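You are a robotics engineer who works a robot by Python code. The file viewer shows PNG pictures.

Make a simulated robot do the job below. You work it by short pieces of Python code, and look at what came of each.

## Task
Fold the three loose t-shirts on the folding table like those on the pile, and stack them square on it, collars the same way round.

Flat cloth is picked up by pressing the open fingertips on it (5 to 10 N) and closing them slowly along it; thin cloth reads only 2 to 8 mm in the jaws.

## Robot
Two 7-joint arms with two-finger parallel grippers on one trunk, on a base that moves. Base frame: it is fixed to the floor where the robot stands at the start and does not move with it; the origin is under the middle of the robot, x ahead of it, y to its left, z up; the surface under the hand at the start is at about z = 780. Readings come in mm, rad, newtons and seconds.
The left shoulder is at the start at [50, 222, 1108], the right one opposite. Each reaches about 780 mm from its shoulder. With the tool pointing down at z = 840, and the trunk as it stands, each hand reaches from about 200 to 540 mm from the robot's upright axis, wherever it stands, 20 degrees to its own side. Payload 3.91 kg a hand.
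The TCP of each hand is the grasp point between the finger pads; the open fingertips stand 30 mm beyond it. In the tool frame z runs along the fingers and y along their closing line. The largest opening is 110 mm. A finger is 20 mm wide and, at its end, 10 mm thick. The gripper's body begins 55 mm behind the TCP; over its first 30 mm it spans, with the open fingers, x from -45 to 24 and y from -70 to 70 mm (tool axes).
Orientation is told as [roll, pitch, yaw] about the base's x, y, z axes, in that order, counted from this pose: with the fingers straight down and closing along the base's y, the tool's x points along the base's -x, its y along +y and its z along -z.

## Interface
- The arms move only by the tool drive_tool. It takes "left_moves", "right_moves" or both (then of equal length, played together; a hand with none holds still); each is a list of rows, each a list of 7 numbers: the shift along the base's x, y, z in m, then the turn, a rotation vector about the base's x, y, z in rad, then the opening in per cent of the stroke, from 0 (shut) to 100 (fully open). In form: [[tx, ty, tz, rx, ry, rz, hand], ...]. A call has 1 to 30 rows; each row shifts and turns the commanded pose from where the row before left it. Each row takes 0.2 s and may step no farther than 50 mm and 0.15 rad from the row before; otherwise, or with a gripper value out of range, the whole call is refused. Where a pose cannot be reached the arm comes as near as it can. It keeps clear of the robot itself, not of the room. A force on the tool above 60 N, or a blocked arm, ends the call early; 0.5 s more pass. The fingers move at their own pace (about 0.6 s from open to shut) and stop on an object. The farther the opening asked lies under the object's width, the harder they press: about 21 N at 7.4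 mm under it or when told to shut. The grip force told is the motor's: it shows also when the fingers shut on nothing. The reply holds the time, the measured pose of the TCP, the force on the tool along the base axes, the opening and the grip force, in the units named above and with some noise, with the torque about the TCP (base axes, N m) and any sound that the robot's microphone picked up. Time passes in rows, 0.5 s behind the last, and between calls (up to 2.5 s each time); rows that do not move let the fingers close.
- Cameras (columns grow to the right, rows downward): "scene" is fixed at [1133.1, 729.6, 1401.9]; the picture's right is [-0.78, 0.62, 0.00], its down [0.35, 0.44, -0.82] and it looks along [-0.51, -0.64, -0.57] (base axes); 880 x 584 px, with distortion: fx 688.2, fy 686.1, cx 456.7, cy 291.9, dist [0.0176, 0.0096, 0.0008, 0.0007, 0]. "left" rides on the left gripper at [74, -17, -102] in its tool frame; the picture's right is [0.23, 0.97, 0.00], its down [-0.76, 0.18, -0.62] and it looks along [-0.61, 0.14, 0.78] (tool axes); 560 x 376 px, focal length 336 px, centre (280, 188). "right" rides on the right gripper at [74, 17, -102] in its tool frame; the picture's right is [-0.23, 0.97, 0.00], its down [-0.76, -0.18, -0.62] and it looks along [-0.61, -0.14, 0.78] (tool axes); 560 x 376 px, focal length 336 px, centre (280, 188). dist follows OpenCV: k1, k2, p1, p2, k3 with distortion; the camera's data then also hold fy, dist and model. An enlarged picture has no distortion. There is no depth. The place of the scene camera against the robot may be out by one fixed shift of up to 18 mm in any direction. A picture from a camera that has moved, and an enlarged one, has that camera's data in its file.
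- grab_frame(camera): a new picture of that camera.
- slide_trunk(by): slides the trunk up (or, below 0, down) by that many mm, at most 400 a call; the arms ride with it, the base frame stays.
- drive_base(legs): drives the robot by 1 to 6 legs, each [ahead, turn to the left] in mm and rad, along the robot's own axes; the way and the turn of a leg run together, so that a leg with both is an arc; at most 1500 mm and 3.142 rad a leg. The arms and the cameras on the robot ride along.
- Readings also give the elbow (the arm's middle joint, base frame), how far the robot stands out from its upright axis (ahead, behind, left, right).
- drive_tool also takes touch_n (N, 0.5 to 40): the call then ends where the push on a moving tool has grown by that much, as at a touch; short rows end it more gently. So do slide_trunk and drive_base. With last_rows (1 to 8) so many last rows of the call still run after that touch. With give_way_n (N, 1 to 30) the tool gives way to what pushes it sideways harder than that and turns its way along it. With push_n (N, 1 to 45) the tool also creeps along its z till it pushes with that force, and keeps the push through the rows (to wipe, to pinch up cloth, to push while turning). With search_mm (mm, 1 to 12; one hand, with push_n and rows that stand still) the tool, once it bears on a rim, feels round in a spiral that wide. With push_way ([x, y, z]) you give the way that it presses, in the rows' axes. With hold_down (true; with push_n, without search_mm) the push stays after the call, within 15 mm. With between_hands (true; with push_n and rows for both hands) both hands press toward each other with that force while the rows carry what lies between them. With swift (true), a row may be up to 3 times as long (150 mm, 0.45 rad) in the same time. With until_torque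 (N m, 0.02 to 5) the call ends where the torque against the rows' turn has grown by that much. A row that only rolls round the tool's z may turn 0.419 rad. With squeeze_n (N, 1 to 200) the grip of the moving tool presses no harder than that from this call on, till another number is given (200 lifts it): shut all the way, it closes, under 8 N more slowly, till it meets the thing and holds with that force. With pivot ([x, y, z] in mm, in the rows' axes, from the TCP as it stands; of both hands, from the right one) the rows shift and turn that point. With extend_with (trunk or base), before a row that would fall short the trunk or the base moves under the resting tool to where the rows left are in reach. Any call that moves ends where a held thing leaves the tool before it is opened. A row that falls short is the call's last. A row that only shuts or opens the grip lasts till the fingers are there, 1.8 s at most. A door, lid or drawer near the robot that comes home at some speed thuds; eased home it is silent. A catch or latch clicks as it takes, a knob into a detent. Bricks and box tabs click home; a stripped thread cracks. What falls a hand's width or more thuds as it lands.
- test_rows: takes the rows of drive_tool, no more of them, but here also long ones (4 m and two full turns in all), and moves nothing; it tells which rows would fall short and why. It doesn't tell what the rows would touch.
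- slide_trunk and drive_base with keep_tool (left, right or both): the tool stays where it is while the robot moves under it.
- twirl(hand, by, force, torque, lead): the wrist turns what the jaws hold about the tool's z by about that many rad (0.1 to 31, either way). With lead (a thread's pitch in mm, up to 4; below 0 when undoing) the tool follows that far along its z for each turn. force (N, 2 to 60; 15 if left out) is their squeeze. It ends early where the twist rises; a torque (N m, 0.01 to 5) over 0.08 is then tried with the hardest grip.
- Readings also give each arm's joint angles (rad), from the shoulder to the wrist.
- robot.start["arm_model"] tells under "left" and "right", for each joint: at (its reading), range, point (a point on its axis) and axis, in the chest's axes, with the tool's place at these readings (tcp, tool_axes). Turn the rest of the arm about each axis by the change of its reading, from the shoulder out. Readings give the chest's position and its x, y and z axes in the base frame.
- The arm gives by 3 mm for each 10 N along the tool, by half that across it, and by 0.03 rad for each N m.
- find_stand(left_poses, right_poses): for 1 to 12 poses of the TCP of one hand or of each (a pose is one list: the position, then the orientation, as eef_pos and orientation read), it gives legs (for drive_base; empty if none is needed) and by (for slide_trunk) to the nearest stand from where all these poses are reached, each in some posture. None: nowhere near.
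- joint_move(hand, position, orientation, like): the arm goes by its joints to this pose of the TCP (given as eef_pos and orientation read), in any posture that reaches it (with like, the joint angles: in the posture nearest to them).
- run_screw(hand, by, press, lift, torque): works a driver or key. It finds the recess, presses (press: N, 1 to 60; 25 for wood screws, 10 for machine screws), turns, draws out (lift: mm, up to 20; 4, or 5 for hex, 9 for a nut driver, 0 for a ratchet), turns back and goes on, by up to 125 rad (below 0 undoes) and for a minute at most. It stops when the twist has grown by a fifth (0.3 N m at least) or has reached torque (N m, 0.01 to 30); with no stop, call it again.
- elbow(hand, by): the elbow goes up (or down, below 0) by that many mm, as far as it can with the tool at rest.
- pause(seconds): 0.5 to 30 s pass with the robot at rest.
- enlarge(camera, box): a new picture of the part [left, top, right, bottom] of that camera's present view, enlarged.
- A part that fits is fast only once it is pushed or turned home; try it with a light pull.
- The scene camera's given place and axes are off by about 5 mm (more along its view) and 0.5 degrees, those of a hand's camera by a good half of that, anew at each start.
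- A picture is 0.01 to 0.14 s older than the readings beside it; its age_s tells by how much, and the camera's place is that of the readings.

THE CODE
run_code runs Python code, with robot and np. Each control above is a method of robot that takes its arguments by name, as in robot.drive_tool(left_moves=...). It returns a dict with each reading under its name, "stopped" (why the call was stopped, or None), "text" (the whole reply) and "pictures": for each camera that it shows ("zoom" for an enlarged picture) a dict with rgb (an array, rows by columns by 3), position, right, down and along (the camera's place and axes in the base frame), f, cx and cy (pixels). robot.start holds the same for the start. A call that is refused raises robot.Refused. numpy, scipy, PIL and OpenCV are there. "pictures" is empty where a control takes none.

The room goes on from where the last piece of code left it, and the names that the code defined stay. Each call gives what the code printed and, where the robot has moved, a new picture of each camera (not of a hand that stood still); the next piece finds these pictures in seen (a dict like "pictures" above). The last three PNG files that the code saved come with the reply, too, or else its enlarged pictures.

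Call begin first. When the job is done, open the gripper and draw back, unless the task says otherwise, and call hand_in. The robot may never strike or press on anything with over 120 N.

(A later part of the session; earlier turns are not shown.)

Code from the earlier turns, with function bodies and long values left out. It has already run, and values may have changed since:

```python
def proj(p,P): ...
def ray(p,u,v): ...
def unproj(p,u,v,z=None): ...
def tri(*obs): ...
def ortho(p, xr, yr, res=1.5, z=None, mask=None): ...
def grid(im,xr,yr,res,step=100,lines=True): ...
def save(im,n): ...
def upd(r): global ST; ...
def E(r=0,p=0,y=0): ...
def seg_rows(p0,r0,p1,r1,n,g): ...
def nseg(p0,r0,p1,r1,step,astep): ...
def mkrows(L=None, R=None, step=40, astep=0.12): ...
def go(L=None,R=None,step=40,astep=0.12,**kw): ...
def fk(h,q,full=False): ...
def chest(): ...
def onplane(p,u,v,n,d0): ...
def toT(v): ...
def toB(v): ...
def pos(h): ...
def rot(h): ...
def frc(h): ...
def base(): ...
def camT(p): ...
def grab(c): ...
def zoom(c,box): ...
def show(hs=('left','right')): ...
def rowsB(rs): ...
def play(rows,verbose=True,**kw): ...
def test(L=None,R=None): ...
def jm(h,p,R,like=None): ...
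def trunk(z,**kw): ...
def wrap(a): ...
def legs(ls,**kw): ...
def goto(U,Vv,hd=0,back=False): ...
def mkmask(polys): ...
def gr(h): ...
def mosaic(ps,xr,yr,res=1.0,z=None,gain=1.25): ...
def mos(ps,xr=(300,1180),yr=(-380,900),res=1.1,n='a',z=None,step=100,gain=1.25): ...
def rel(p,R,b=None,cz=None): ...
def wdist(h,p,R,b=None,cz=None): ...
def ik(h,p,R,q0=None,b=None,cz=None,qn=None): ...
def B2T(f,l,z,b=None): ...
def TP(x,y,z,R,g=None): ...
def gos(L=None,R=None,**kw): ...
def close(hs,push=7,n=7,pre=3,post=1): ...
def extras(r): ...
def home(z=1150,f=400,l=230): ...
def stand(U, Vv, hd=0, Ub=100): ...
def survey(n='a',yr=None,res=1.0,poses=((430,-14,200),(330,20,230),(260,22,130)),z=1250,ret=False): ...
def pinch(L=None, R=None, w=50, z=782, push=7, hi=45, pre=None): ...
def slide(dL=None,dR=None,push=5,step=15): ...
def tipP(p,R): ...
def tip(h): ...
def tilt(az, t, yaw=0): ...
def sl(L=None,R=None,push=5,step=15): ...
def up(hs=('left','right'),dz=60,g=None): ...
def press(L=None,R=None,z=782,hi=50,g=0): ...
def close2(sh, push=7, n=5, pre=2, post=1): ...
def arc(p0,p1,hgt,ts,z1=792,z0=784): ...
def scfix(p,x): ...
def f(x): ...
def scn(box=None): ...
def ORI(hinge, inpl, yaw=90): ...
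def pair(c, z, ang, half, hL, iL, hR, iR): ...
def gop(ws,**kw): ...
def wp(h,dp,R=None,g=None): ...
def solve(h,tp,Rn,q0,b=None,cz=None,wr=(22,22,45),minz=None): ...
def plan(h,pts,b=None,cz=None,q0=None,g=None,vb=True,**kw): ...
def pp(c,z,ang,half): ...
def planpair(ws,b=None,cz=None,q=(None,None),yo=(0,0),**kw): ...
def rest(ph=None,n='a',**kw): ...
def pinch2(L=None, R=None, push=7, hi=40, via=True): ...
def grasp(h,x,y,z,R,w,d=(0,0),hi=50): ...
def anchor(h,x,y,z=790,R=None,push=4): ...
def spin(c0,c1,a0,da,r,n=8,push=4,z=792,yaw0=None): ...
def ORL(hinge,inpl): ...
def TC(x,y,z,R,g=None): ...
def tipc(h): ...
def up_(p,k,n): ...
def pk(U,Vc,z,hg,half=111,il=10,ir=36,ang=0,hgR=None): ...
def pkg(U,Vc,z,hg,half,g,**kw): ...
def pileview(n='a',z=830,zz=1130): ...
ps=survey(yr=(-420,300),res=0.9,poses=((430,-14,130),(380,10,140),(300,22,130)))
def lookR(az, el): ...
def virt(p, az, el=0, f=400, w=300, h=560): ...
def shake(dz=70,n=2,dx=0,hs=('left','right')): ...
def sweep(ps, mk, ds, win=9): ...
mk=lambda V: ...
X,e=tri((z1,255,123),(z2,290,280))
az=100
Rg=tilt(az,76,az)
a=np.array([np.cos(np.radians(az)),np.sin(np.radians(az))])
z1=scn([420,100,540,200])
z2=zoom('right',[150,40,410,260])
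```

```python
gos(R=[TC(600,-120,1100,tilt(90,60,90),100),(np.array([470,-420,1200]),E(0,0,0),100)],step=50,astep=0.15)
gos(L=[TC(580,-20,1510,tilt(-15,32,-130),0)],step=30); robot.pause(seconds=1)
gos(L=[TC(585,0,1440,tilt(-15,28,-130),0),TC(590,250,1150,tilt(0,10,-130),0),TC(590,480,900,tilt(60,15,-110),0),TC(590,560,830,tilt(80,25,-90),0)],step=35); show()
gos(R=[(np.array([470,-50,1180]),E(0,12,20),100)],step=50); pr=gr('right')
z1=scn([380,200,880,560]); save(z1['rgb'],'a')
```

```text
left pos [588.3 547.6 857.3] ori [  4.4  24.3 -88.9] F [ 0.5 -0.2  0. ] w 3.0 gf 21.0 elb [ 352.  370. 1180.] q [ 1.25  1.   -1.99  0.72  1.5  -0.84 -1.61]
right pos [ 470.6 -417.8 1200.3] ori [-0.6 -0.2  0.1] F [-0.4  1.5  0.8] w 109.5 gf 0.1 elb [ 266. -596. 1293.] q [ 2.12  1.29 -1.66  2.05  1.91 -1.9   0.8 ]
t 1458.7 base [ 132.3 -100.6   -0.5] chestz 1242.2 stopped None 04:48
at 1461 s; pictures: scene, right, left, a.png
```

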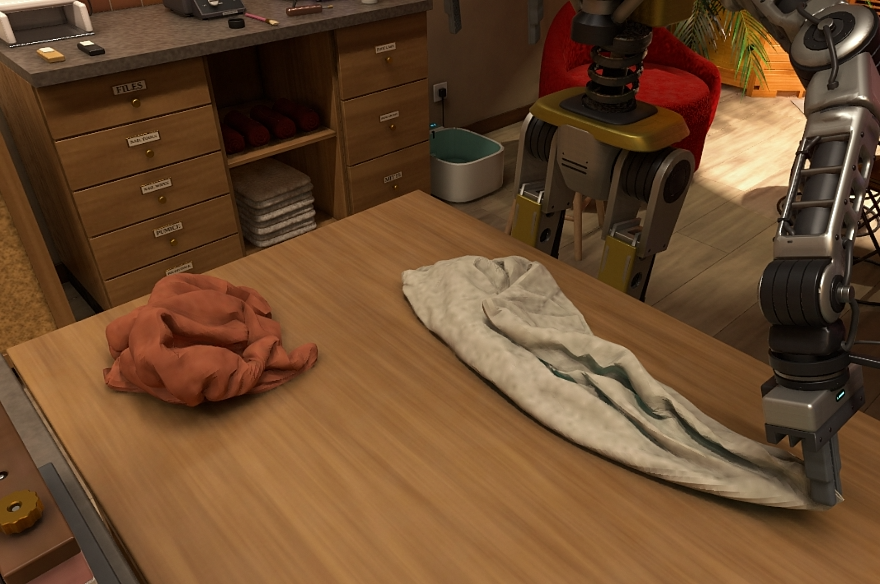

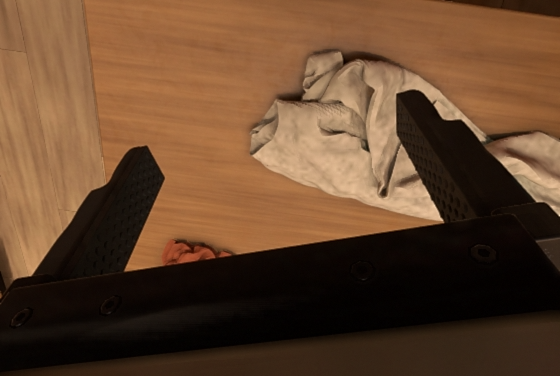

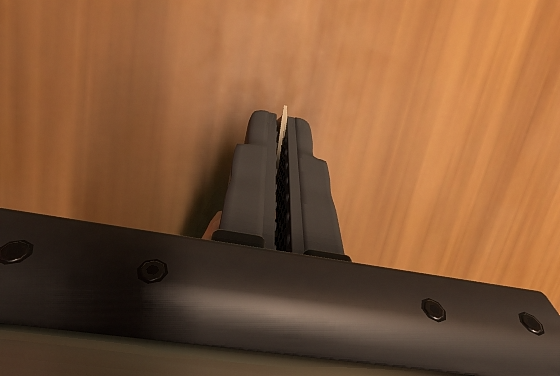

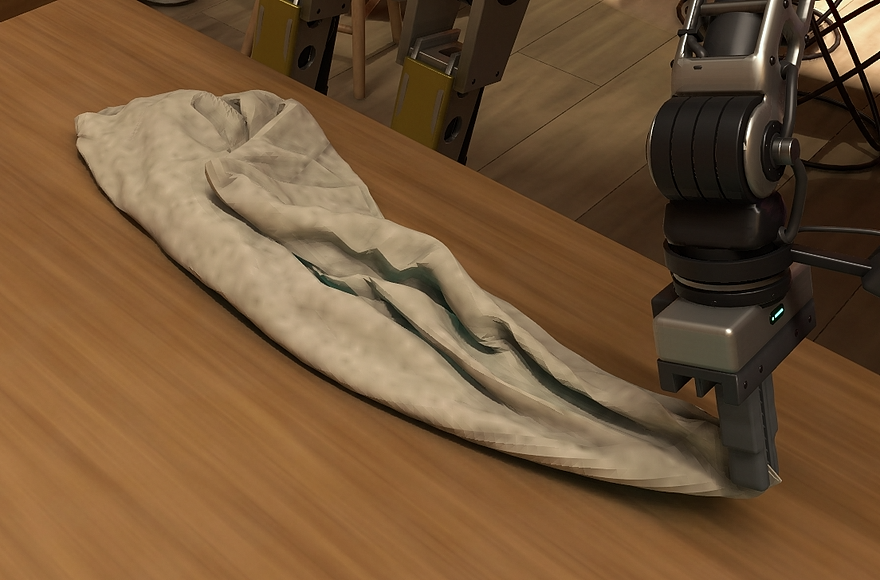

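```python
z1=scn([440,270,580,380]); save(z1['rgb'],'a')
gos(R=[(np.array([540,30,1000]),E(0,5,40),100)],step=50); pa=gr('right')
gos(R=[(np.array([600,40,1000]),E(0,5,80),100)],step=50); pb=gr('right')
mos([pa],xr=(400,750),yr=(-100,350),res=0.55,n='b',z=825,step=50)
```

```text
at 1464 s; pictures: scene, right, a.png, b.png
```

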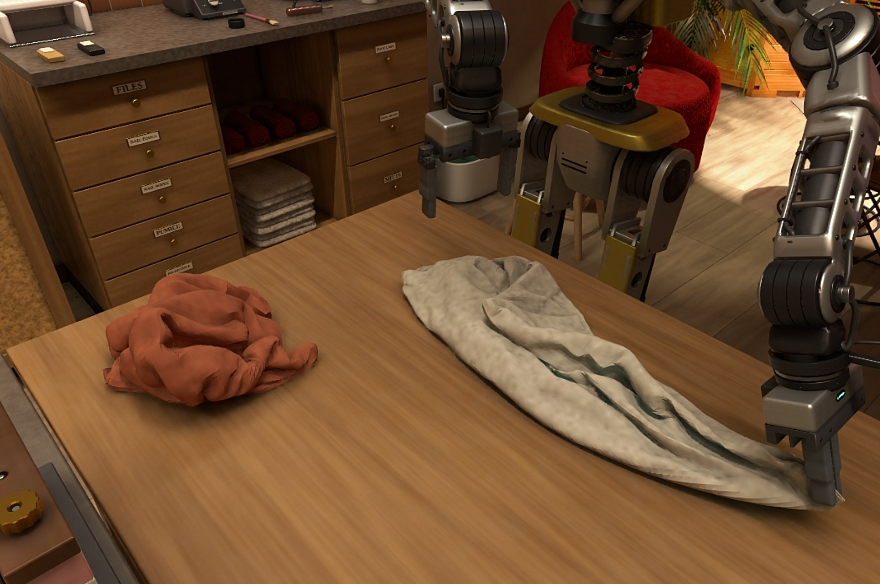

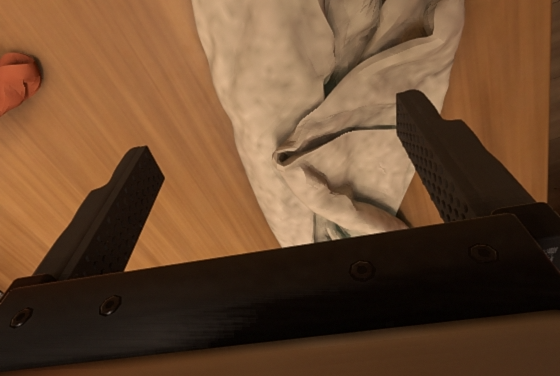

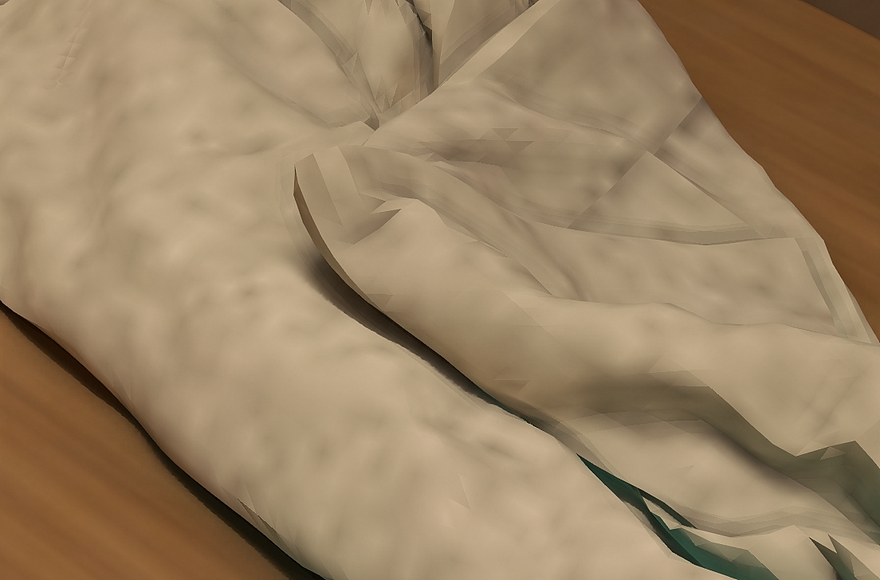

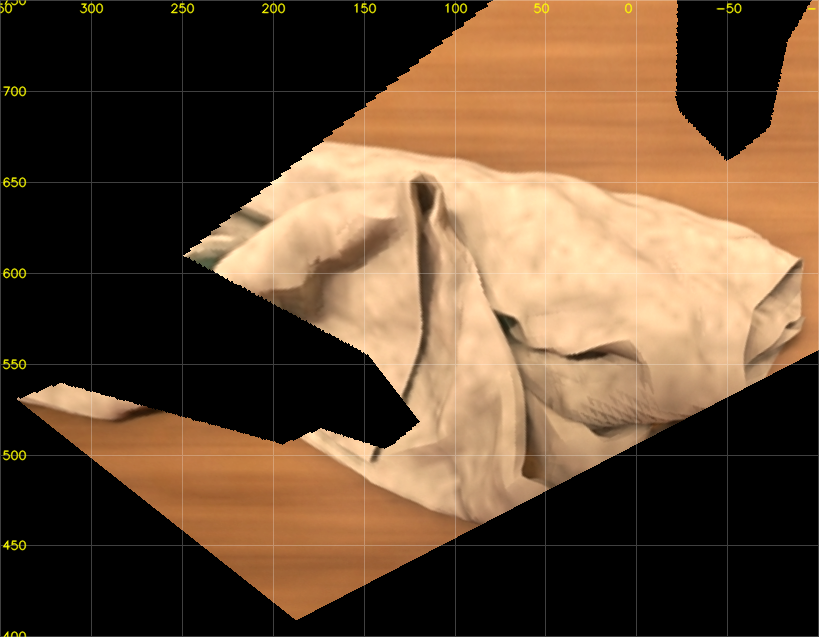

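```python
pb=zoom('right',[230,100,380,220]); save(pb['rgb'],'a')
print(tri((z1,300,160),(gr('right'),275,155)))
def hmap(ps,xr,yr,res=1.5,zs=np.arange(778,880,2.),win=7):
    xs=np.arange(xr[1],xr[0],-res); ys=np.arange(yr[1],yr[0],-res); X,Y=np.meshgrid(xs,ys,indexing='ij')
    dm,sc=sweep(ps,lambda z:np.stack([X,Y,np.full_like(X,z)],-1),zs,win); return X,Y,dm,sc
X,Y,dm,sc=hmap([pa,gr('right')],(560,700),(40,200))
for i in range(0,X.shape[0],7): print(int(X[i,0]),' '.join(f'{dm[i,j]:4.0f}' if sc[i,j]>0.5 else '   .' for j in range(0,X.shape[1],7)))
print('   ',' '.join(f'{Y[0,j]:4.0f}' for j in range(0,X.shape[1],7)))
```

```text
(array([630.2,  99.4, 860.2]), [1.5, 1.5])
700  780  792  794  792  792    .    .    .    .  860    .    .  862  860  860  860
689  802  798  798  798  798  798  796  794  792  838  838  838  840  840  866  866
679  806    .    .  804  804  802  800  798  796  798  798  796  796  796  796  848
668    .    .  778    .    .    .    .    .    .    .    .  802  802  802  802  800
658    .    .  820  826    .    .    .  826    .    .    .  860  862    .    .    .
647    .    .  822  826    .    .  838    .    .    .  824  826  812  818  874  874
637    .  782  828    .    .  840    .    .    .  852  830    .  816  820  822  822
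626  828    .  838    .    .  844  844    .    .  858  834    .  820  822    .  824
616  838  840  844  850  814  824  844  850    .  858  838    .  824  824  822  824
605  838  848  834  828  822  828  840    .  844  854  840  838    .  824  828  830
595  844  830  830  834  820  826  834    .  840  854  862  838  840  822  828  830
584  796  834  838  808  812  820    .    .  832  848  864  838  840    .  824  824
574    .  806    .  808  810  814  822    .  830  844  834  836  830  830  822  824
563    .    .    .  800  812  812  786  808  830  848  828    .  830  830  822  824
     200  190  179  168  158  148  137  126  116  106   95   84   74   64   53   42
at 1464 s; pictures: a.png
```

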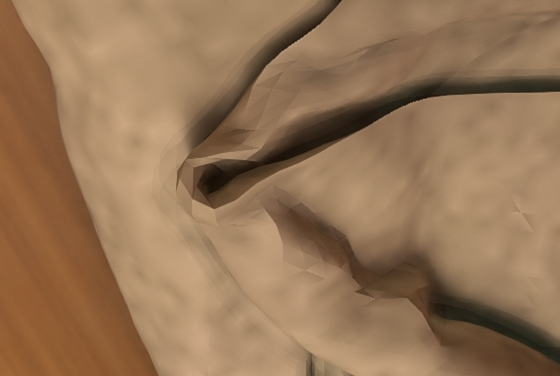

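```python
gos(L=[TC(590,575,800,tilt(80,25,-90),0),TC(590,590,800,tilt(80,25,-90),30),TC(590,600,900,tilt(80,20,-80),60)],step=25)
rest(ph=False); stand(150,230,0)
ps=survey(yr=(-150,680),res=0.8,poses=((400,-5,120),(330,10,240),(330,10,110)),z=1130)
mos(ps,xr=(380,760),yr=(-150,680),res=0.6,z=815,step=50)
```

```text
NOT MOVED left hand would fall short: row 2 (row 2: the arm is stretched; short by 3.0 mm and 0.0 rad; another posture of the arm reaches the last pose; with extend_with the robot looks for a place from which the rows are in reach)
Traceback (most recent call last):
  File "code158", line 1, in <module>
    gos(L=[TC(590,575,800,tilt(80,25,-90),0),TC(590,590,800,tilt(80,25,-90),30),TC(590,600,900,tilt(80,20,-80),60)],step=25)
    ~~~^^^^^^^^^^^^^^^^^^^^^^^^^^^^^^^^^^^^^^^^^^^^^^^^^^^^^^^^^^^^^^^^^^^^^^^^^^^^^^^^^^^^^^^^^^^^^^^^^^^^^^^^^^^^^^^^^^^^^
  File "code26", line 8, in gos
    print('NOT MOVED',r['text']); raise RuntimeError('reach')
                                  ^^^^^^^^^^^^^^^^^^^^^^^^^^^
RuntimeError: reach
at 1464 s; pictures: scene
```

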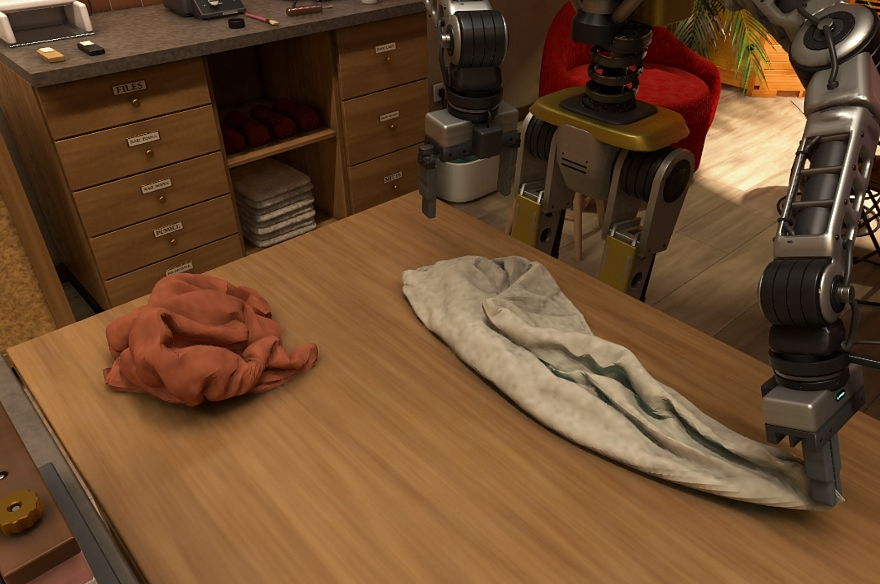

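```python
gos(L=[TC(590,565,802,tilt(80,28,-90),0),TC(590,572,805,tilt(80,28,-90),30),TC(590,580,900,tilt(80,20,-80),60)],step=25)
rest(ph=False); stand(150,230,0)
ps=survey(yr=(-150,680),res=0.8,poses=((400,-5,120),(330,10,240),(330,10,110)),z=1130)
mos(ps,xr=(380,760),yr=(-150,680),res=0.6,z=815,step=50)
```

```text
base [152.7 226.9  -0.6]
at 1485 s; pictures: scene, right, left, a.png
```

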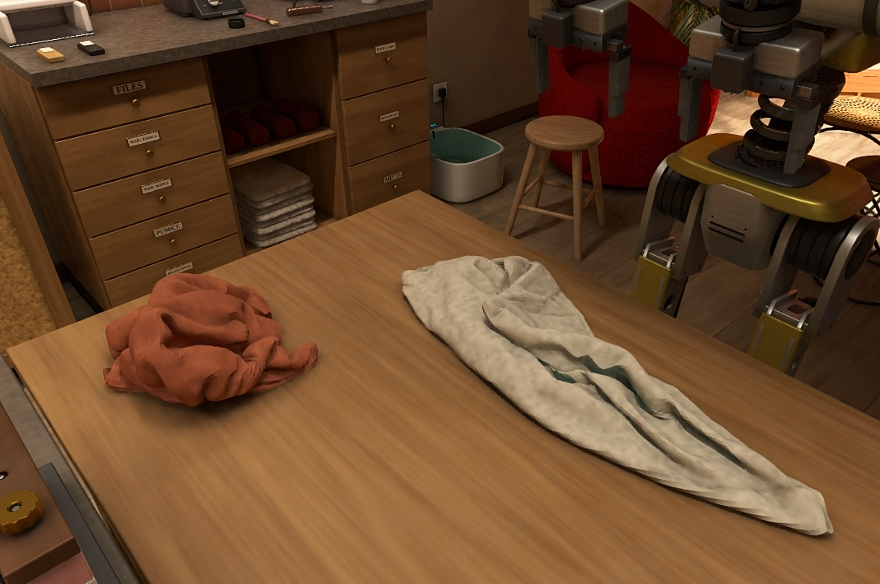

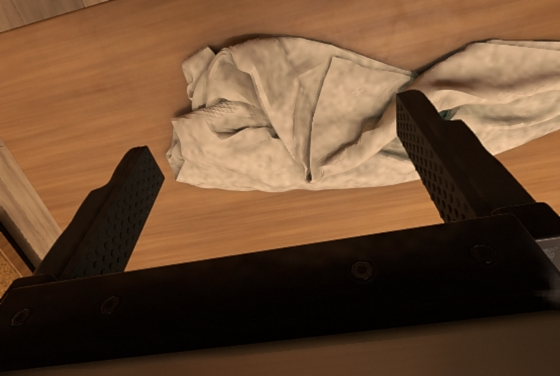

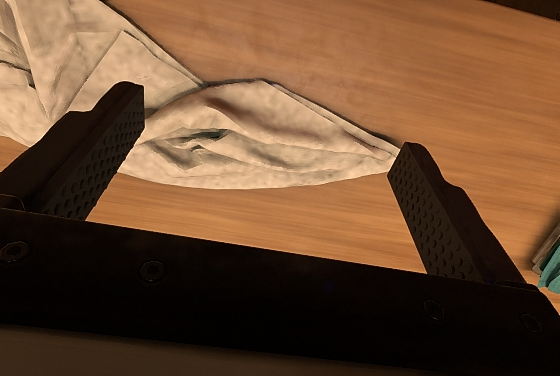

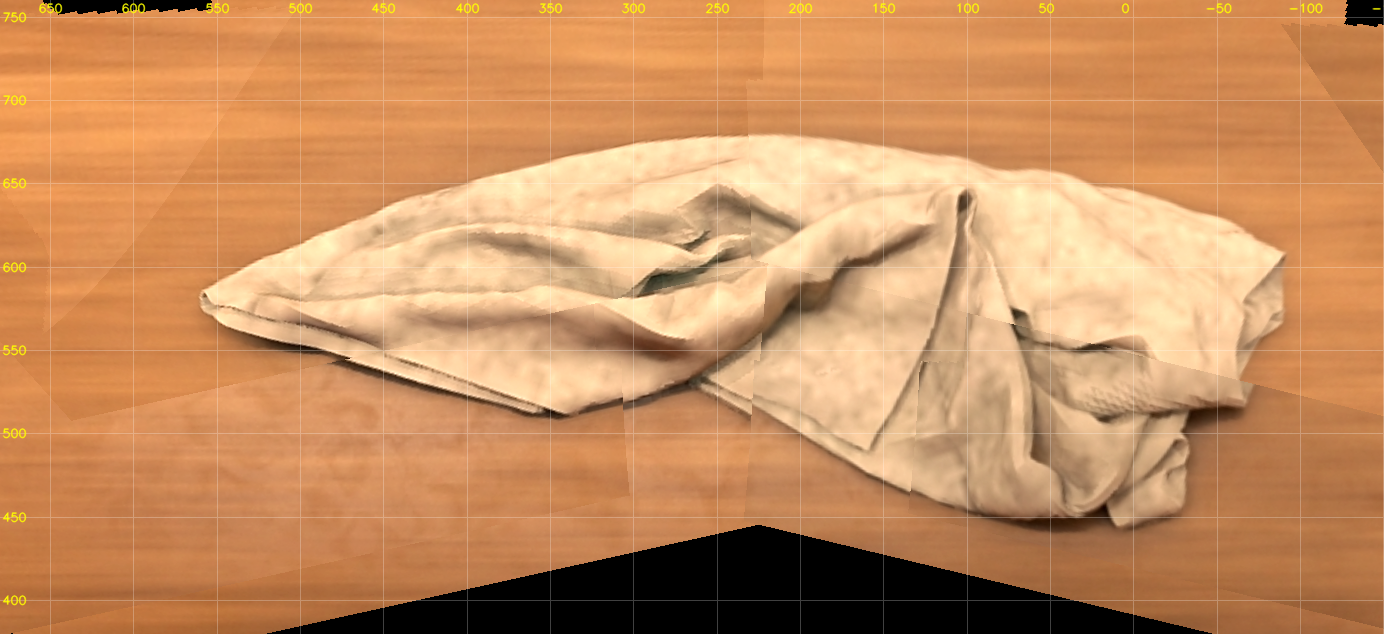

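```python
z1=scn([440,270,580,380]); print(tri((z1,300,160),(ps[-1],310,181)))
trunk(1130)
grasp('right',620,101,842,E(0,0,5),38,hi=60)
pinch2(L=(578,538,E(0,0,-90),50,(0,0),783),push=6)
gos(L=[TP(580,520,950,E(0,0,-90),0)],R=[TP(600,70,1000,E(0,0,30),0)],step=30); show()
```

```text
(array([627.7, 102.4, 859.6]), [2.6, 2.6])
  right tip [620.4 100.1 843.4] w 2.2 gf 3.2 F [-0.2 -0.3 -0.3]
  left tip [578.2 536.9 781.7] w 3.8 gf 21.0 F [ 0.6 -0.8  6.4]
left pos [580.2 519.7 977.9] ori [ -0.3  -0.2 -90. ] F [ 0.7 -0.7 -0.6] w 3.7 gf 20.8 elb [ 360.  704. 1169.] q [ 1.82  1.09 -1.78  1.85  1.69 -1.56 -0.81]
right pos [ 600.4   70.9 1030. ] ori [ 0.1 -0.1 30.2] F [-0.2 -0.2 -0.9] w 2.3 gf 3.0 elb [ 425. -163. 1220.] q [ 1.95  0.66 -1.79  1.71  1.86 -1.54  0.48]
t 1505.1 base [152.9 227.   -0.6] chestz 1135.1 stopped None 04:54
at 1505 s; pictures: scene, right, left, 1432_zoom.png
```

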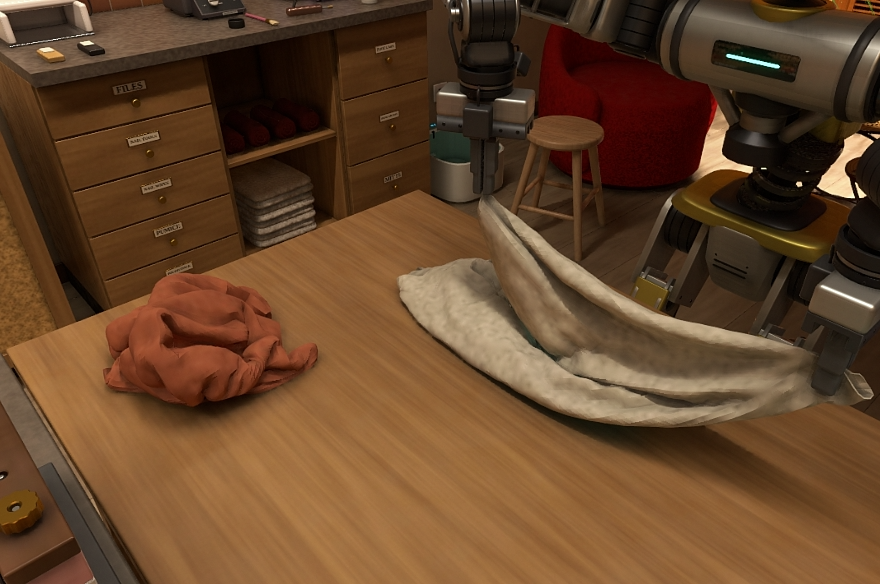

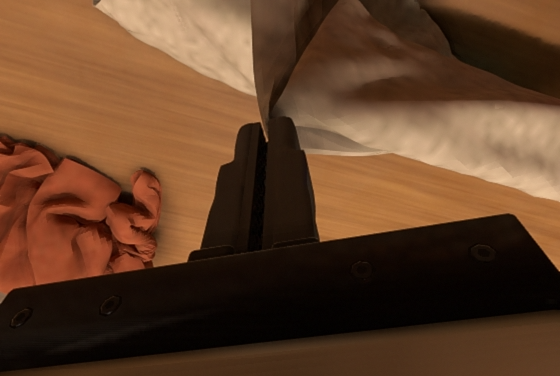

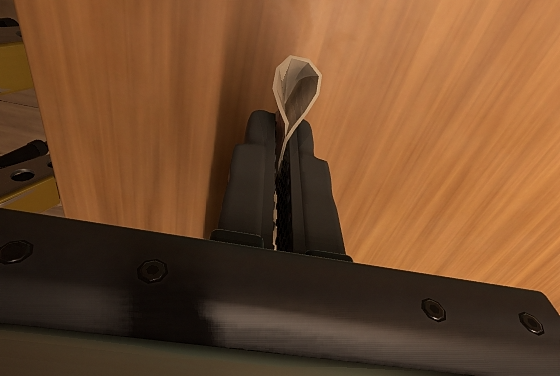

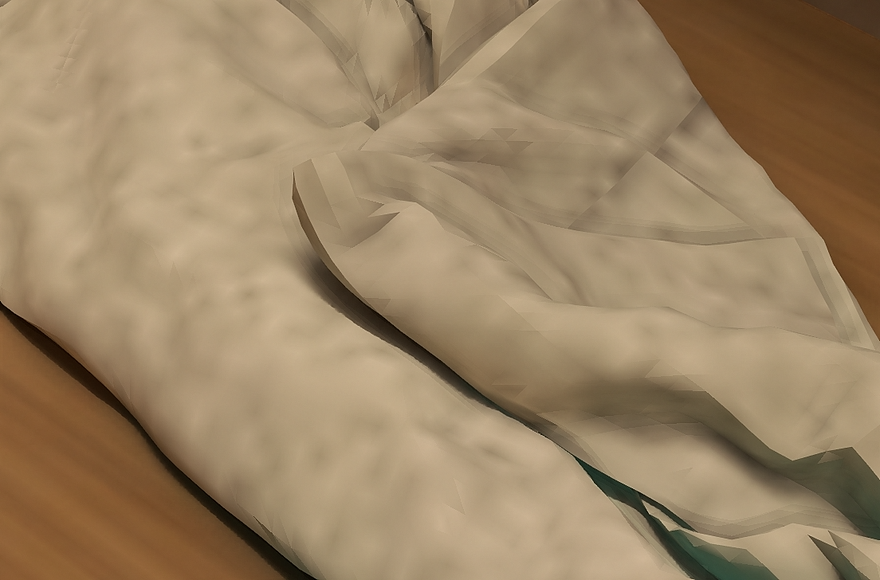

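```python
gos(L=[TP(585,500,1150,E(0,0,-80),0)],R=[TP(590,30,1150,E(0,0,50),0)],step=35)
trunk(1240)
gos(L=[TP(590,490,1490,tilt(0,25,-75),0)],R=[TP(590,10,1490,tilt(0,25,65),0)],step=35); robot.pause(seconds=1); show()
z1=scn([350,0,880,420]); save(z1['rgb'],'a')
```

```text
left pos [ 575.2  491.1 1521.8] ori [ 24.6  -6.2 -76. ] F [-0.3 -1.1 -1.2] w 3.7 gf 21.7 elb [ 331.  582. 1476.] q [ 2.67  0.52 -1.79  0.93  1.96 -2.   -0.87]
right pos [ 576.8    8.9 1524.1] ori [-23.1 -10.5  67.4] F [-0.7 -0.3 -1.3] w 2.8 gf 3.5 elb [ 341.  -98. 1483.] q [ 2.62  0.42 -1.71  0.9   1.95 -2.   -0.63]
t 1511.4 base [152.9 227.   -0.6] chestz 1239.2 stopped None 04:55
at 1513 s; pictures: scene, right, left, a.png
```

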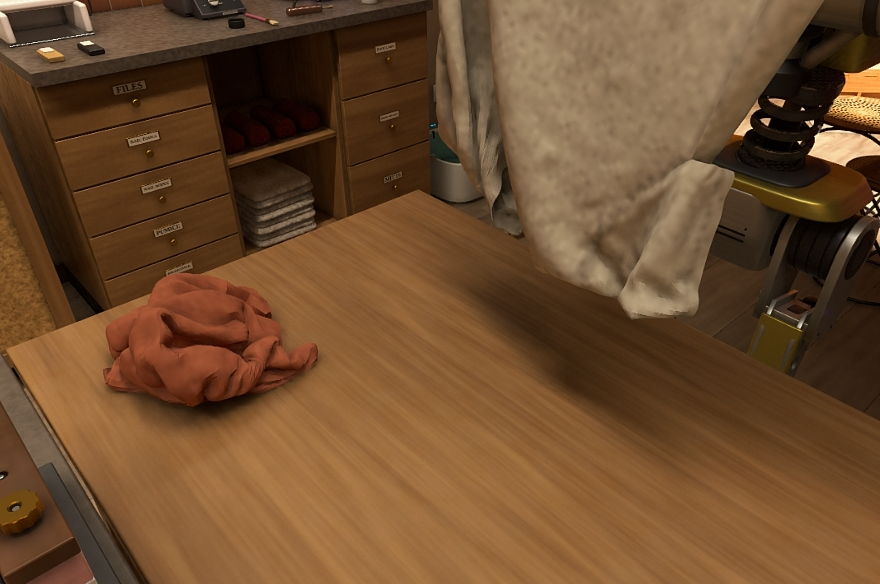

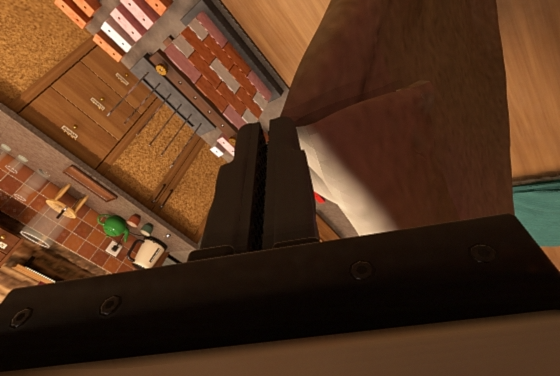

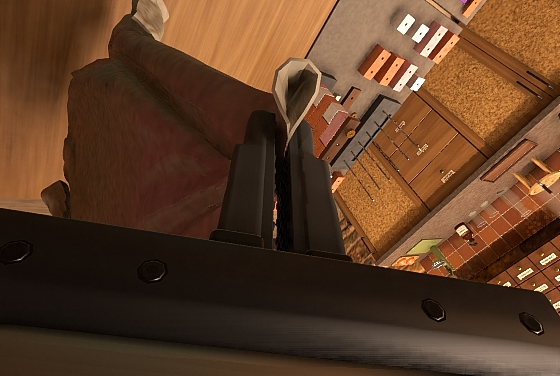

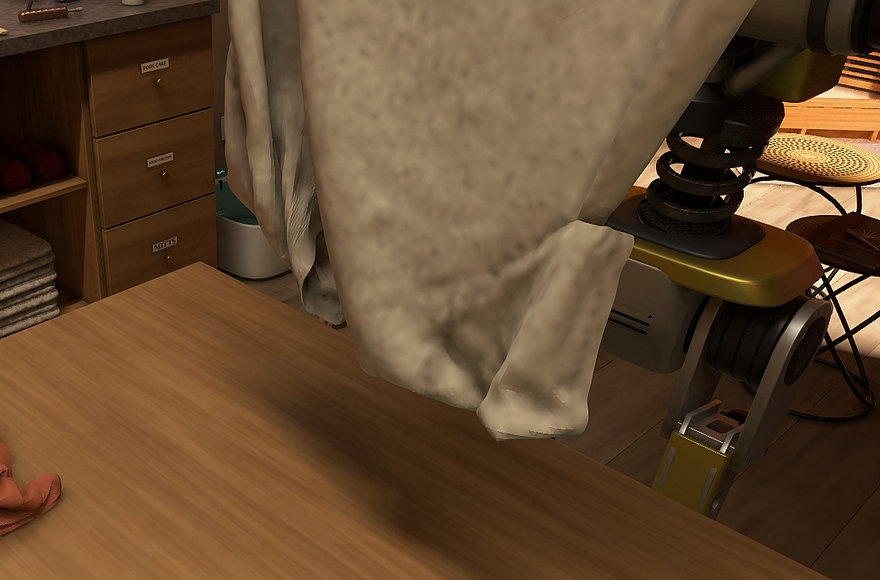

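```python
z2=zoom('right',[250,0,560,240]); save(np.clip(z2['rgb']*2.2,0,255).astype(np.uint8),'a')
z3=zoom('left',[20,0,330,240]); save(np.clip(z3['rgb']*2.2,0,255).astype(np.uint8),'b')
```

```text
at 1514 s; pictures: a.png, b.png
```

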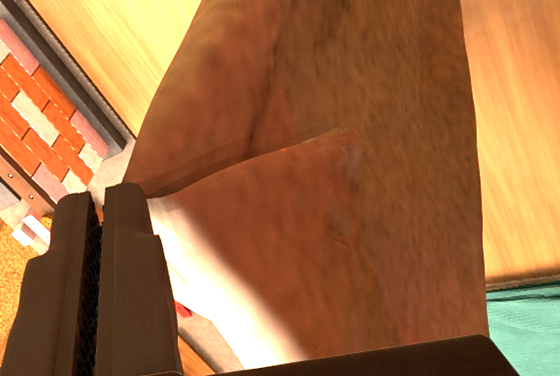

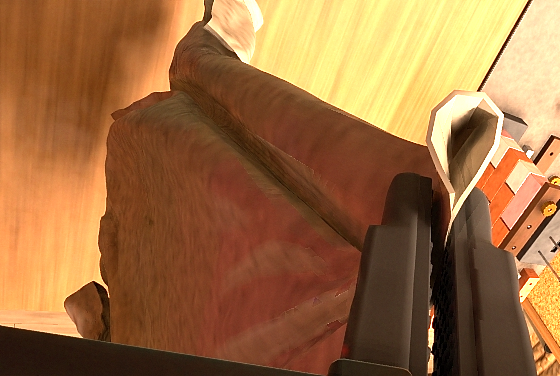

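```python
gos(L=[TP(500,480,1490,tilt(0,22,-75),0)],R=[TP(500,15,1360,tilt(0,20,65),0)],step=20); robot.pause(seconds=1.5); show()
z1=scn([350,0,880,420]); save(z1['rgb'],'a')
```

```text
left pos [ 488.4  481.3 1522.4] ori [ 21.5  -5.7 -76. ] F [ 0.2 -1.1 -1. ] w 3.7 gf 21.1 elb [ 261.  604. 1489.] q [ 2.96  0.6  -2.04  1.2   2.26 -2.01 -0.74]
right pos [ 490.8   17.3 1392.1] ori [-18.3  -8.3  66.4] F [-0.2  0.7  0.7] w 2.8 gf 3.0 elb [ 306. -201. 1424.] q [ 2.62  0.83 -1.68  1.77  2.13 -1.87 -0.15]
t 1515.9 base [152.9 226.9  -0.6] chestz 1239.6 stopped None 04:58
at 1518 s; pictures: scene, right, left, a.png
```

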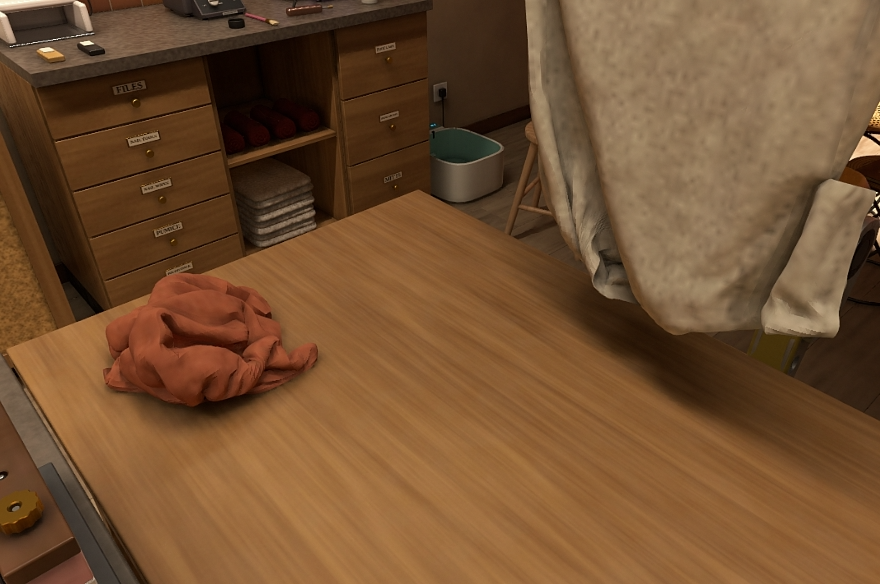

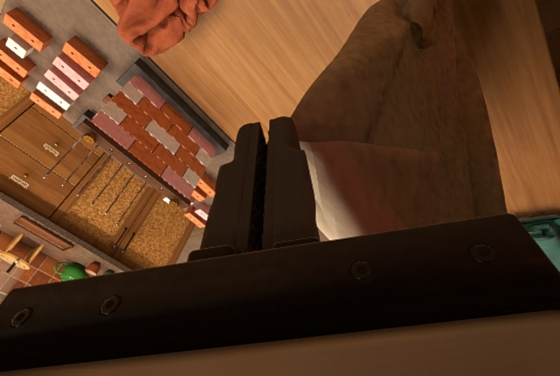

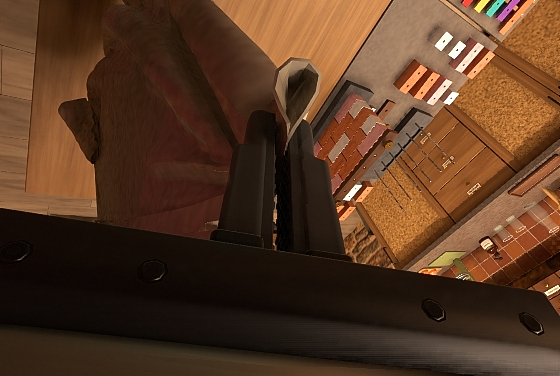

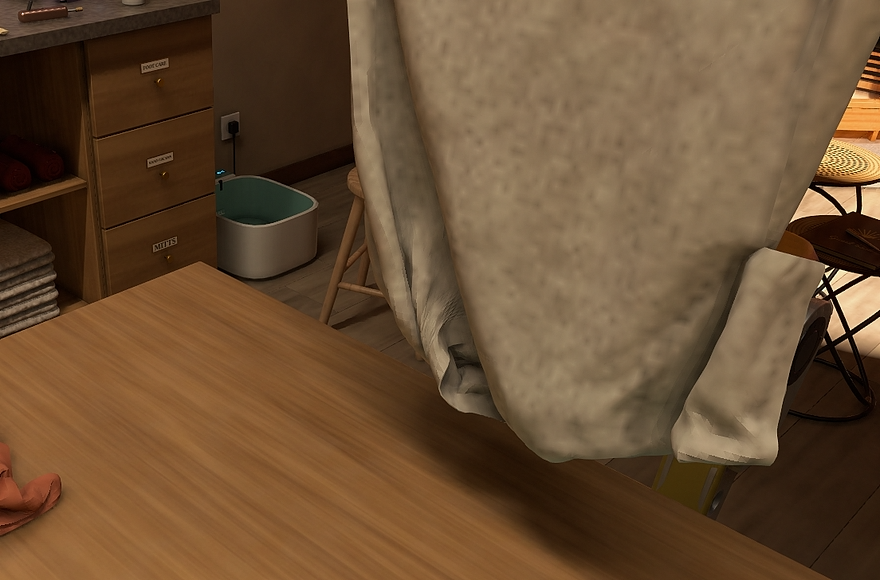

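```python
gos(L=[TP(500,480,1400,tilt(0,15,-75),0),TP(690,480,1200,tilt(0,20,-75),0)],R=[TP(500,15,1275,tilt(0,12,65),0),TP(680,15,1080,tilt(0,20,65),0)],step=30)
trunk(1080,keep_tool='both')
gos(L=[TP(900,470,950,tilt(0,42,-75),0),TP(950,465,830,tilt(0,48,-75),0)],R=[TP(840,20,870,tilt(0,35,65),0),TP(860,20,810,tilt(0,38,65),0)],step=30); show()
```

```text
NOT MOVED left hand would fall short: row 2 (row 2: the arm is stretched; short by 8.0 mm and 0.0 rad; the last pose is in reach with the trunk moved by -50.0 mm; with extend_with the robot looks for a place from which the rows are in reach)
Traceback (most recent call last):
  File "code164", line 3, in <module>
    gos(L=[TP(900,470,950,tilt(0,42,-75),0),TP(950,465,830,tilt(0,48,-75),0)],R=[TP(840,20,870,tilt(0,35,65),0),TP(860,20,810,tilt(0,38,65),0)],step=30); show()
    ~~~^^^^^^^^^^^^^^^^^^^^^^^^^^^^^^^^^^^^^^^^^^^^^^^^^^^^^^^^^^^^^^^^^^^^^^^^^^^^^^^^^^^^^^^^^^^^^^^^^^^^^^^^^^^^^^^^^^^^^^^^^^^^^^^^^^^^^^^^^^^^^^^^^
  File "code26", line 8, in gos
    print('NOT MOVED',r['text']); raise RuntimeError('reach')
                                  ^^^^^^^^^^^^^^^^^^^^^^^^^^^
RuntimeError: reach
at 1527 s; pictures: scene, right, left
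```

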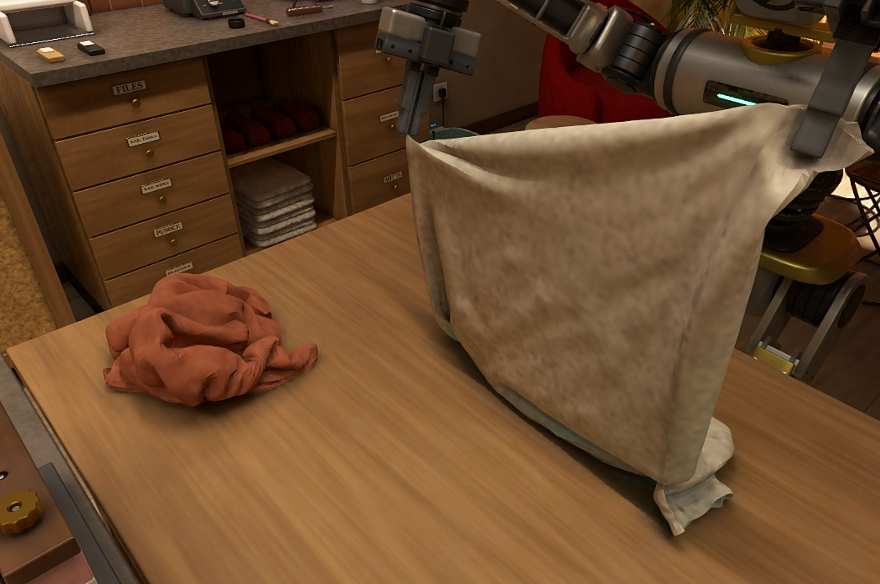

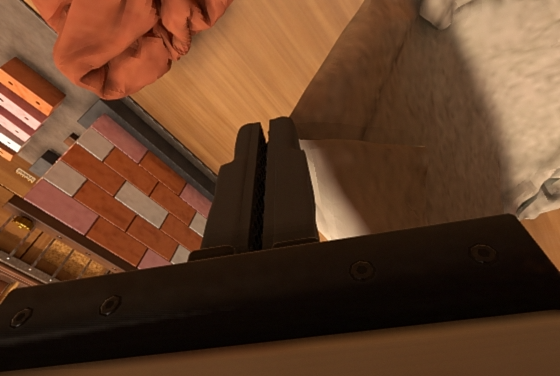

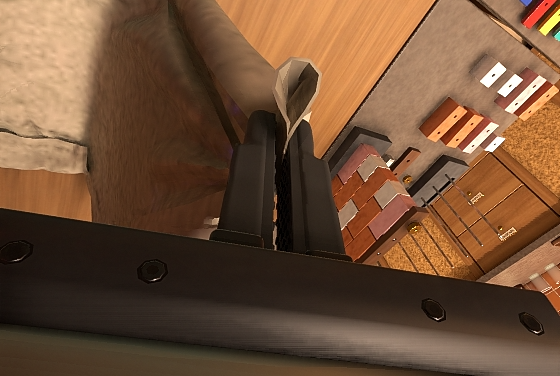

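```python
gos(L=[TP(880,485,990,tilt(0,42,-75),0),TP(925,490,850,tilt(0,48,-75),0)],R=[TP(850,40,900,tilt(0,35,65),0),TP(880,50,830,tilt(0,40,65),0)],step=30)
go(L=[TP(930,490,860,tilt(0,48,-75),40),TP(900,490,980,tilt(0,42,-75),60)],R=[TP(895,50,840,tilt(0,40,65),40),TP(870,50,980,tilt(0,35,65),60)],step=30)
ps=rest(yr=(-150,700),res=0.9)
```

```text
at 1541 s; pictures: scene, right, left, a.png
```

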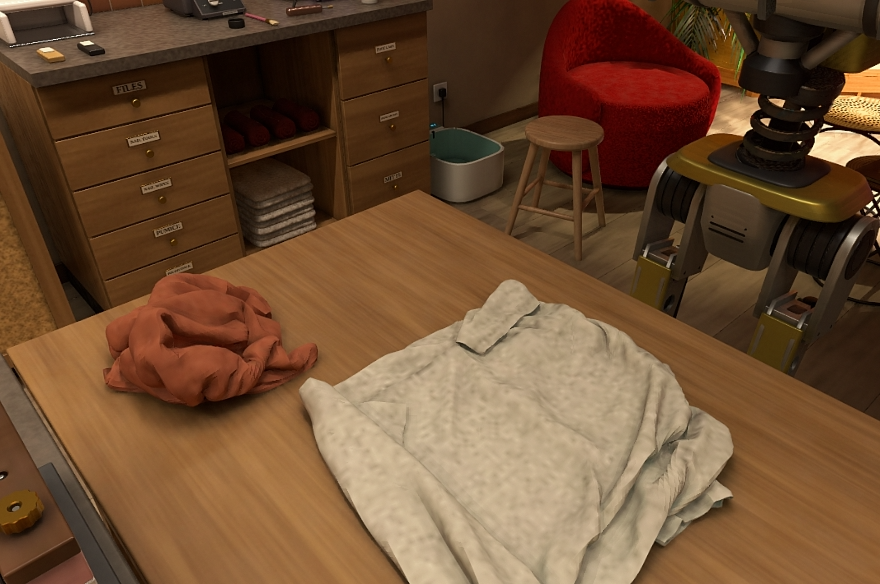

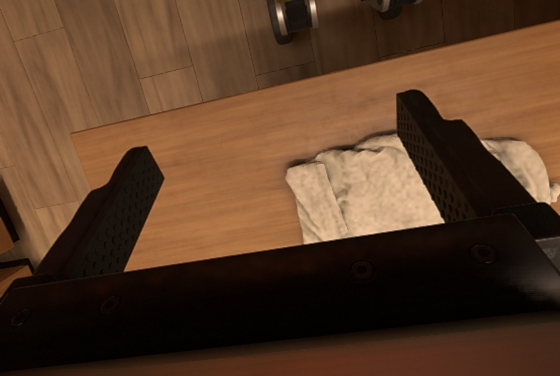

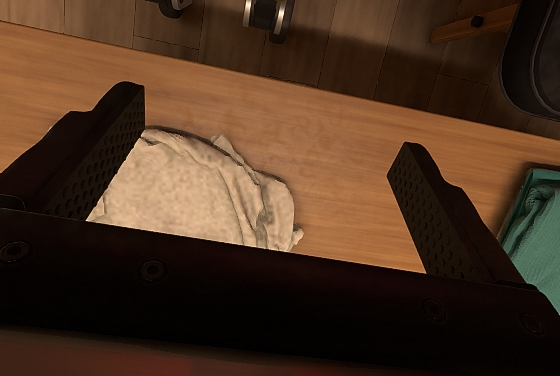

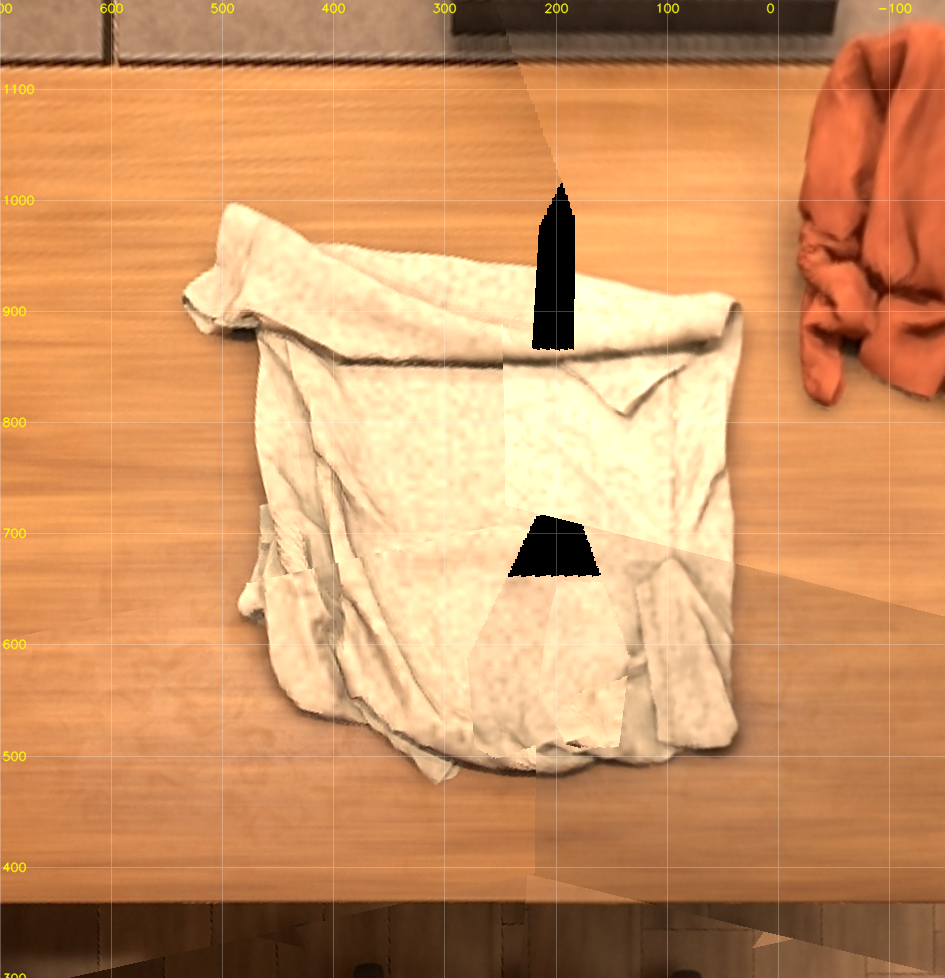

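```python
ps=[]
for (yl,yr_,pt,f) in ((430,110,8,470),(330,90,-8,420),(480,60,8,560)):
    go(L=[(np.array([f,yl,1030]),E(0,pt,0),100)],R=[(np.array([f,yr_,1030]),E(0,pt,0),100)],step=50,astep=0.15); ps+=[gr('left'),gr('right')]
mos(ps,xr=(430,780),yr=(-20,560),res=0.45,z=797,step=50,gain=1.1)
z1=scn([600,340,780,560]); save(z1['rgb'],'b')
```

```text
> right hand out of reach, approached as far as the arm can: row 3 (row 3: joint 4 at its end (1 is at the shoulder); short by 4.0 mm and 0.017 rad)
at 1546 s; pictures: scene, right, left, a.png, b.png
```

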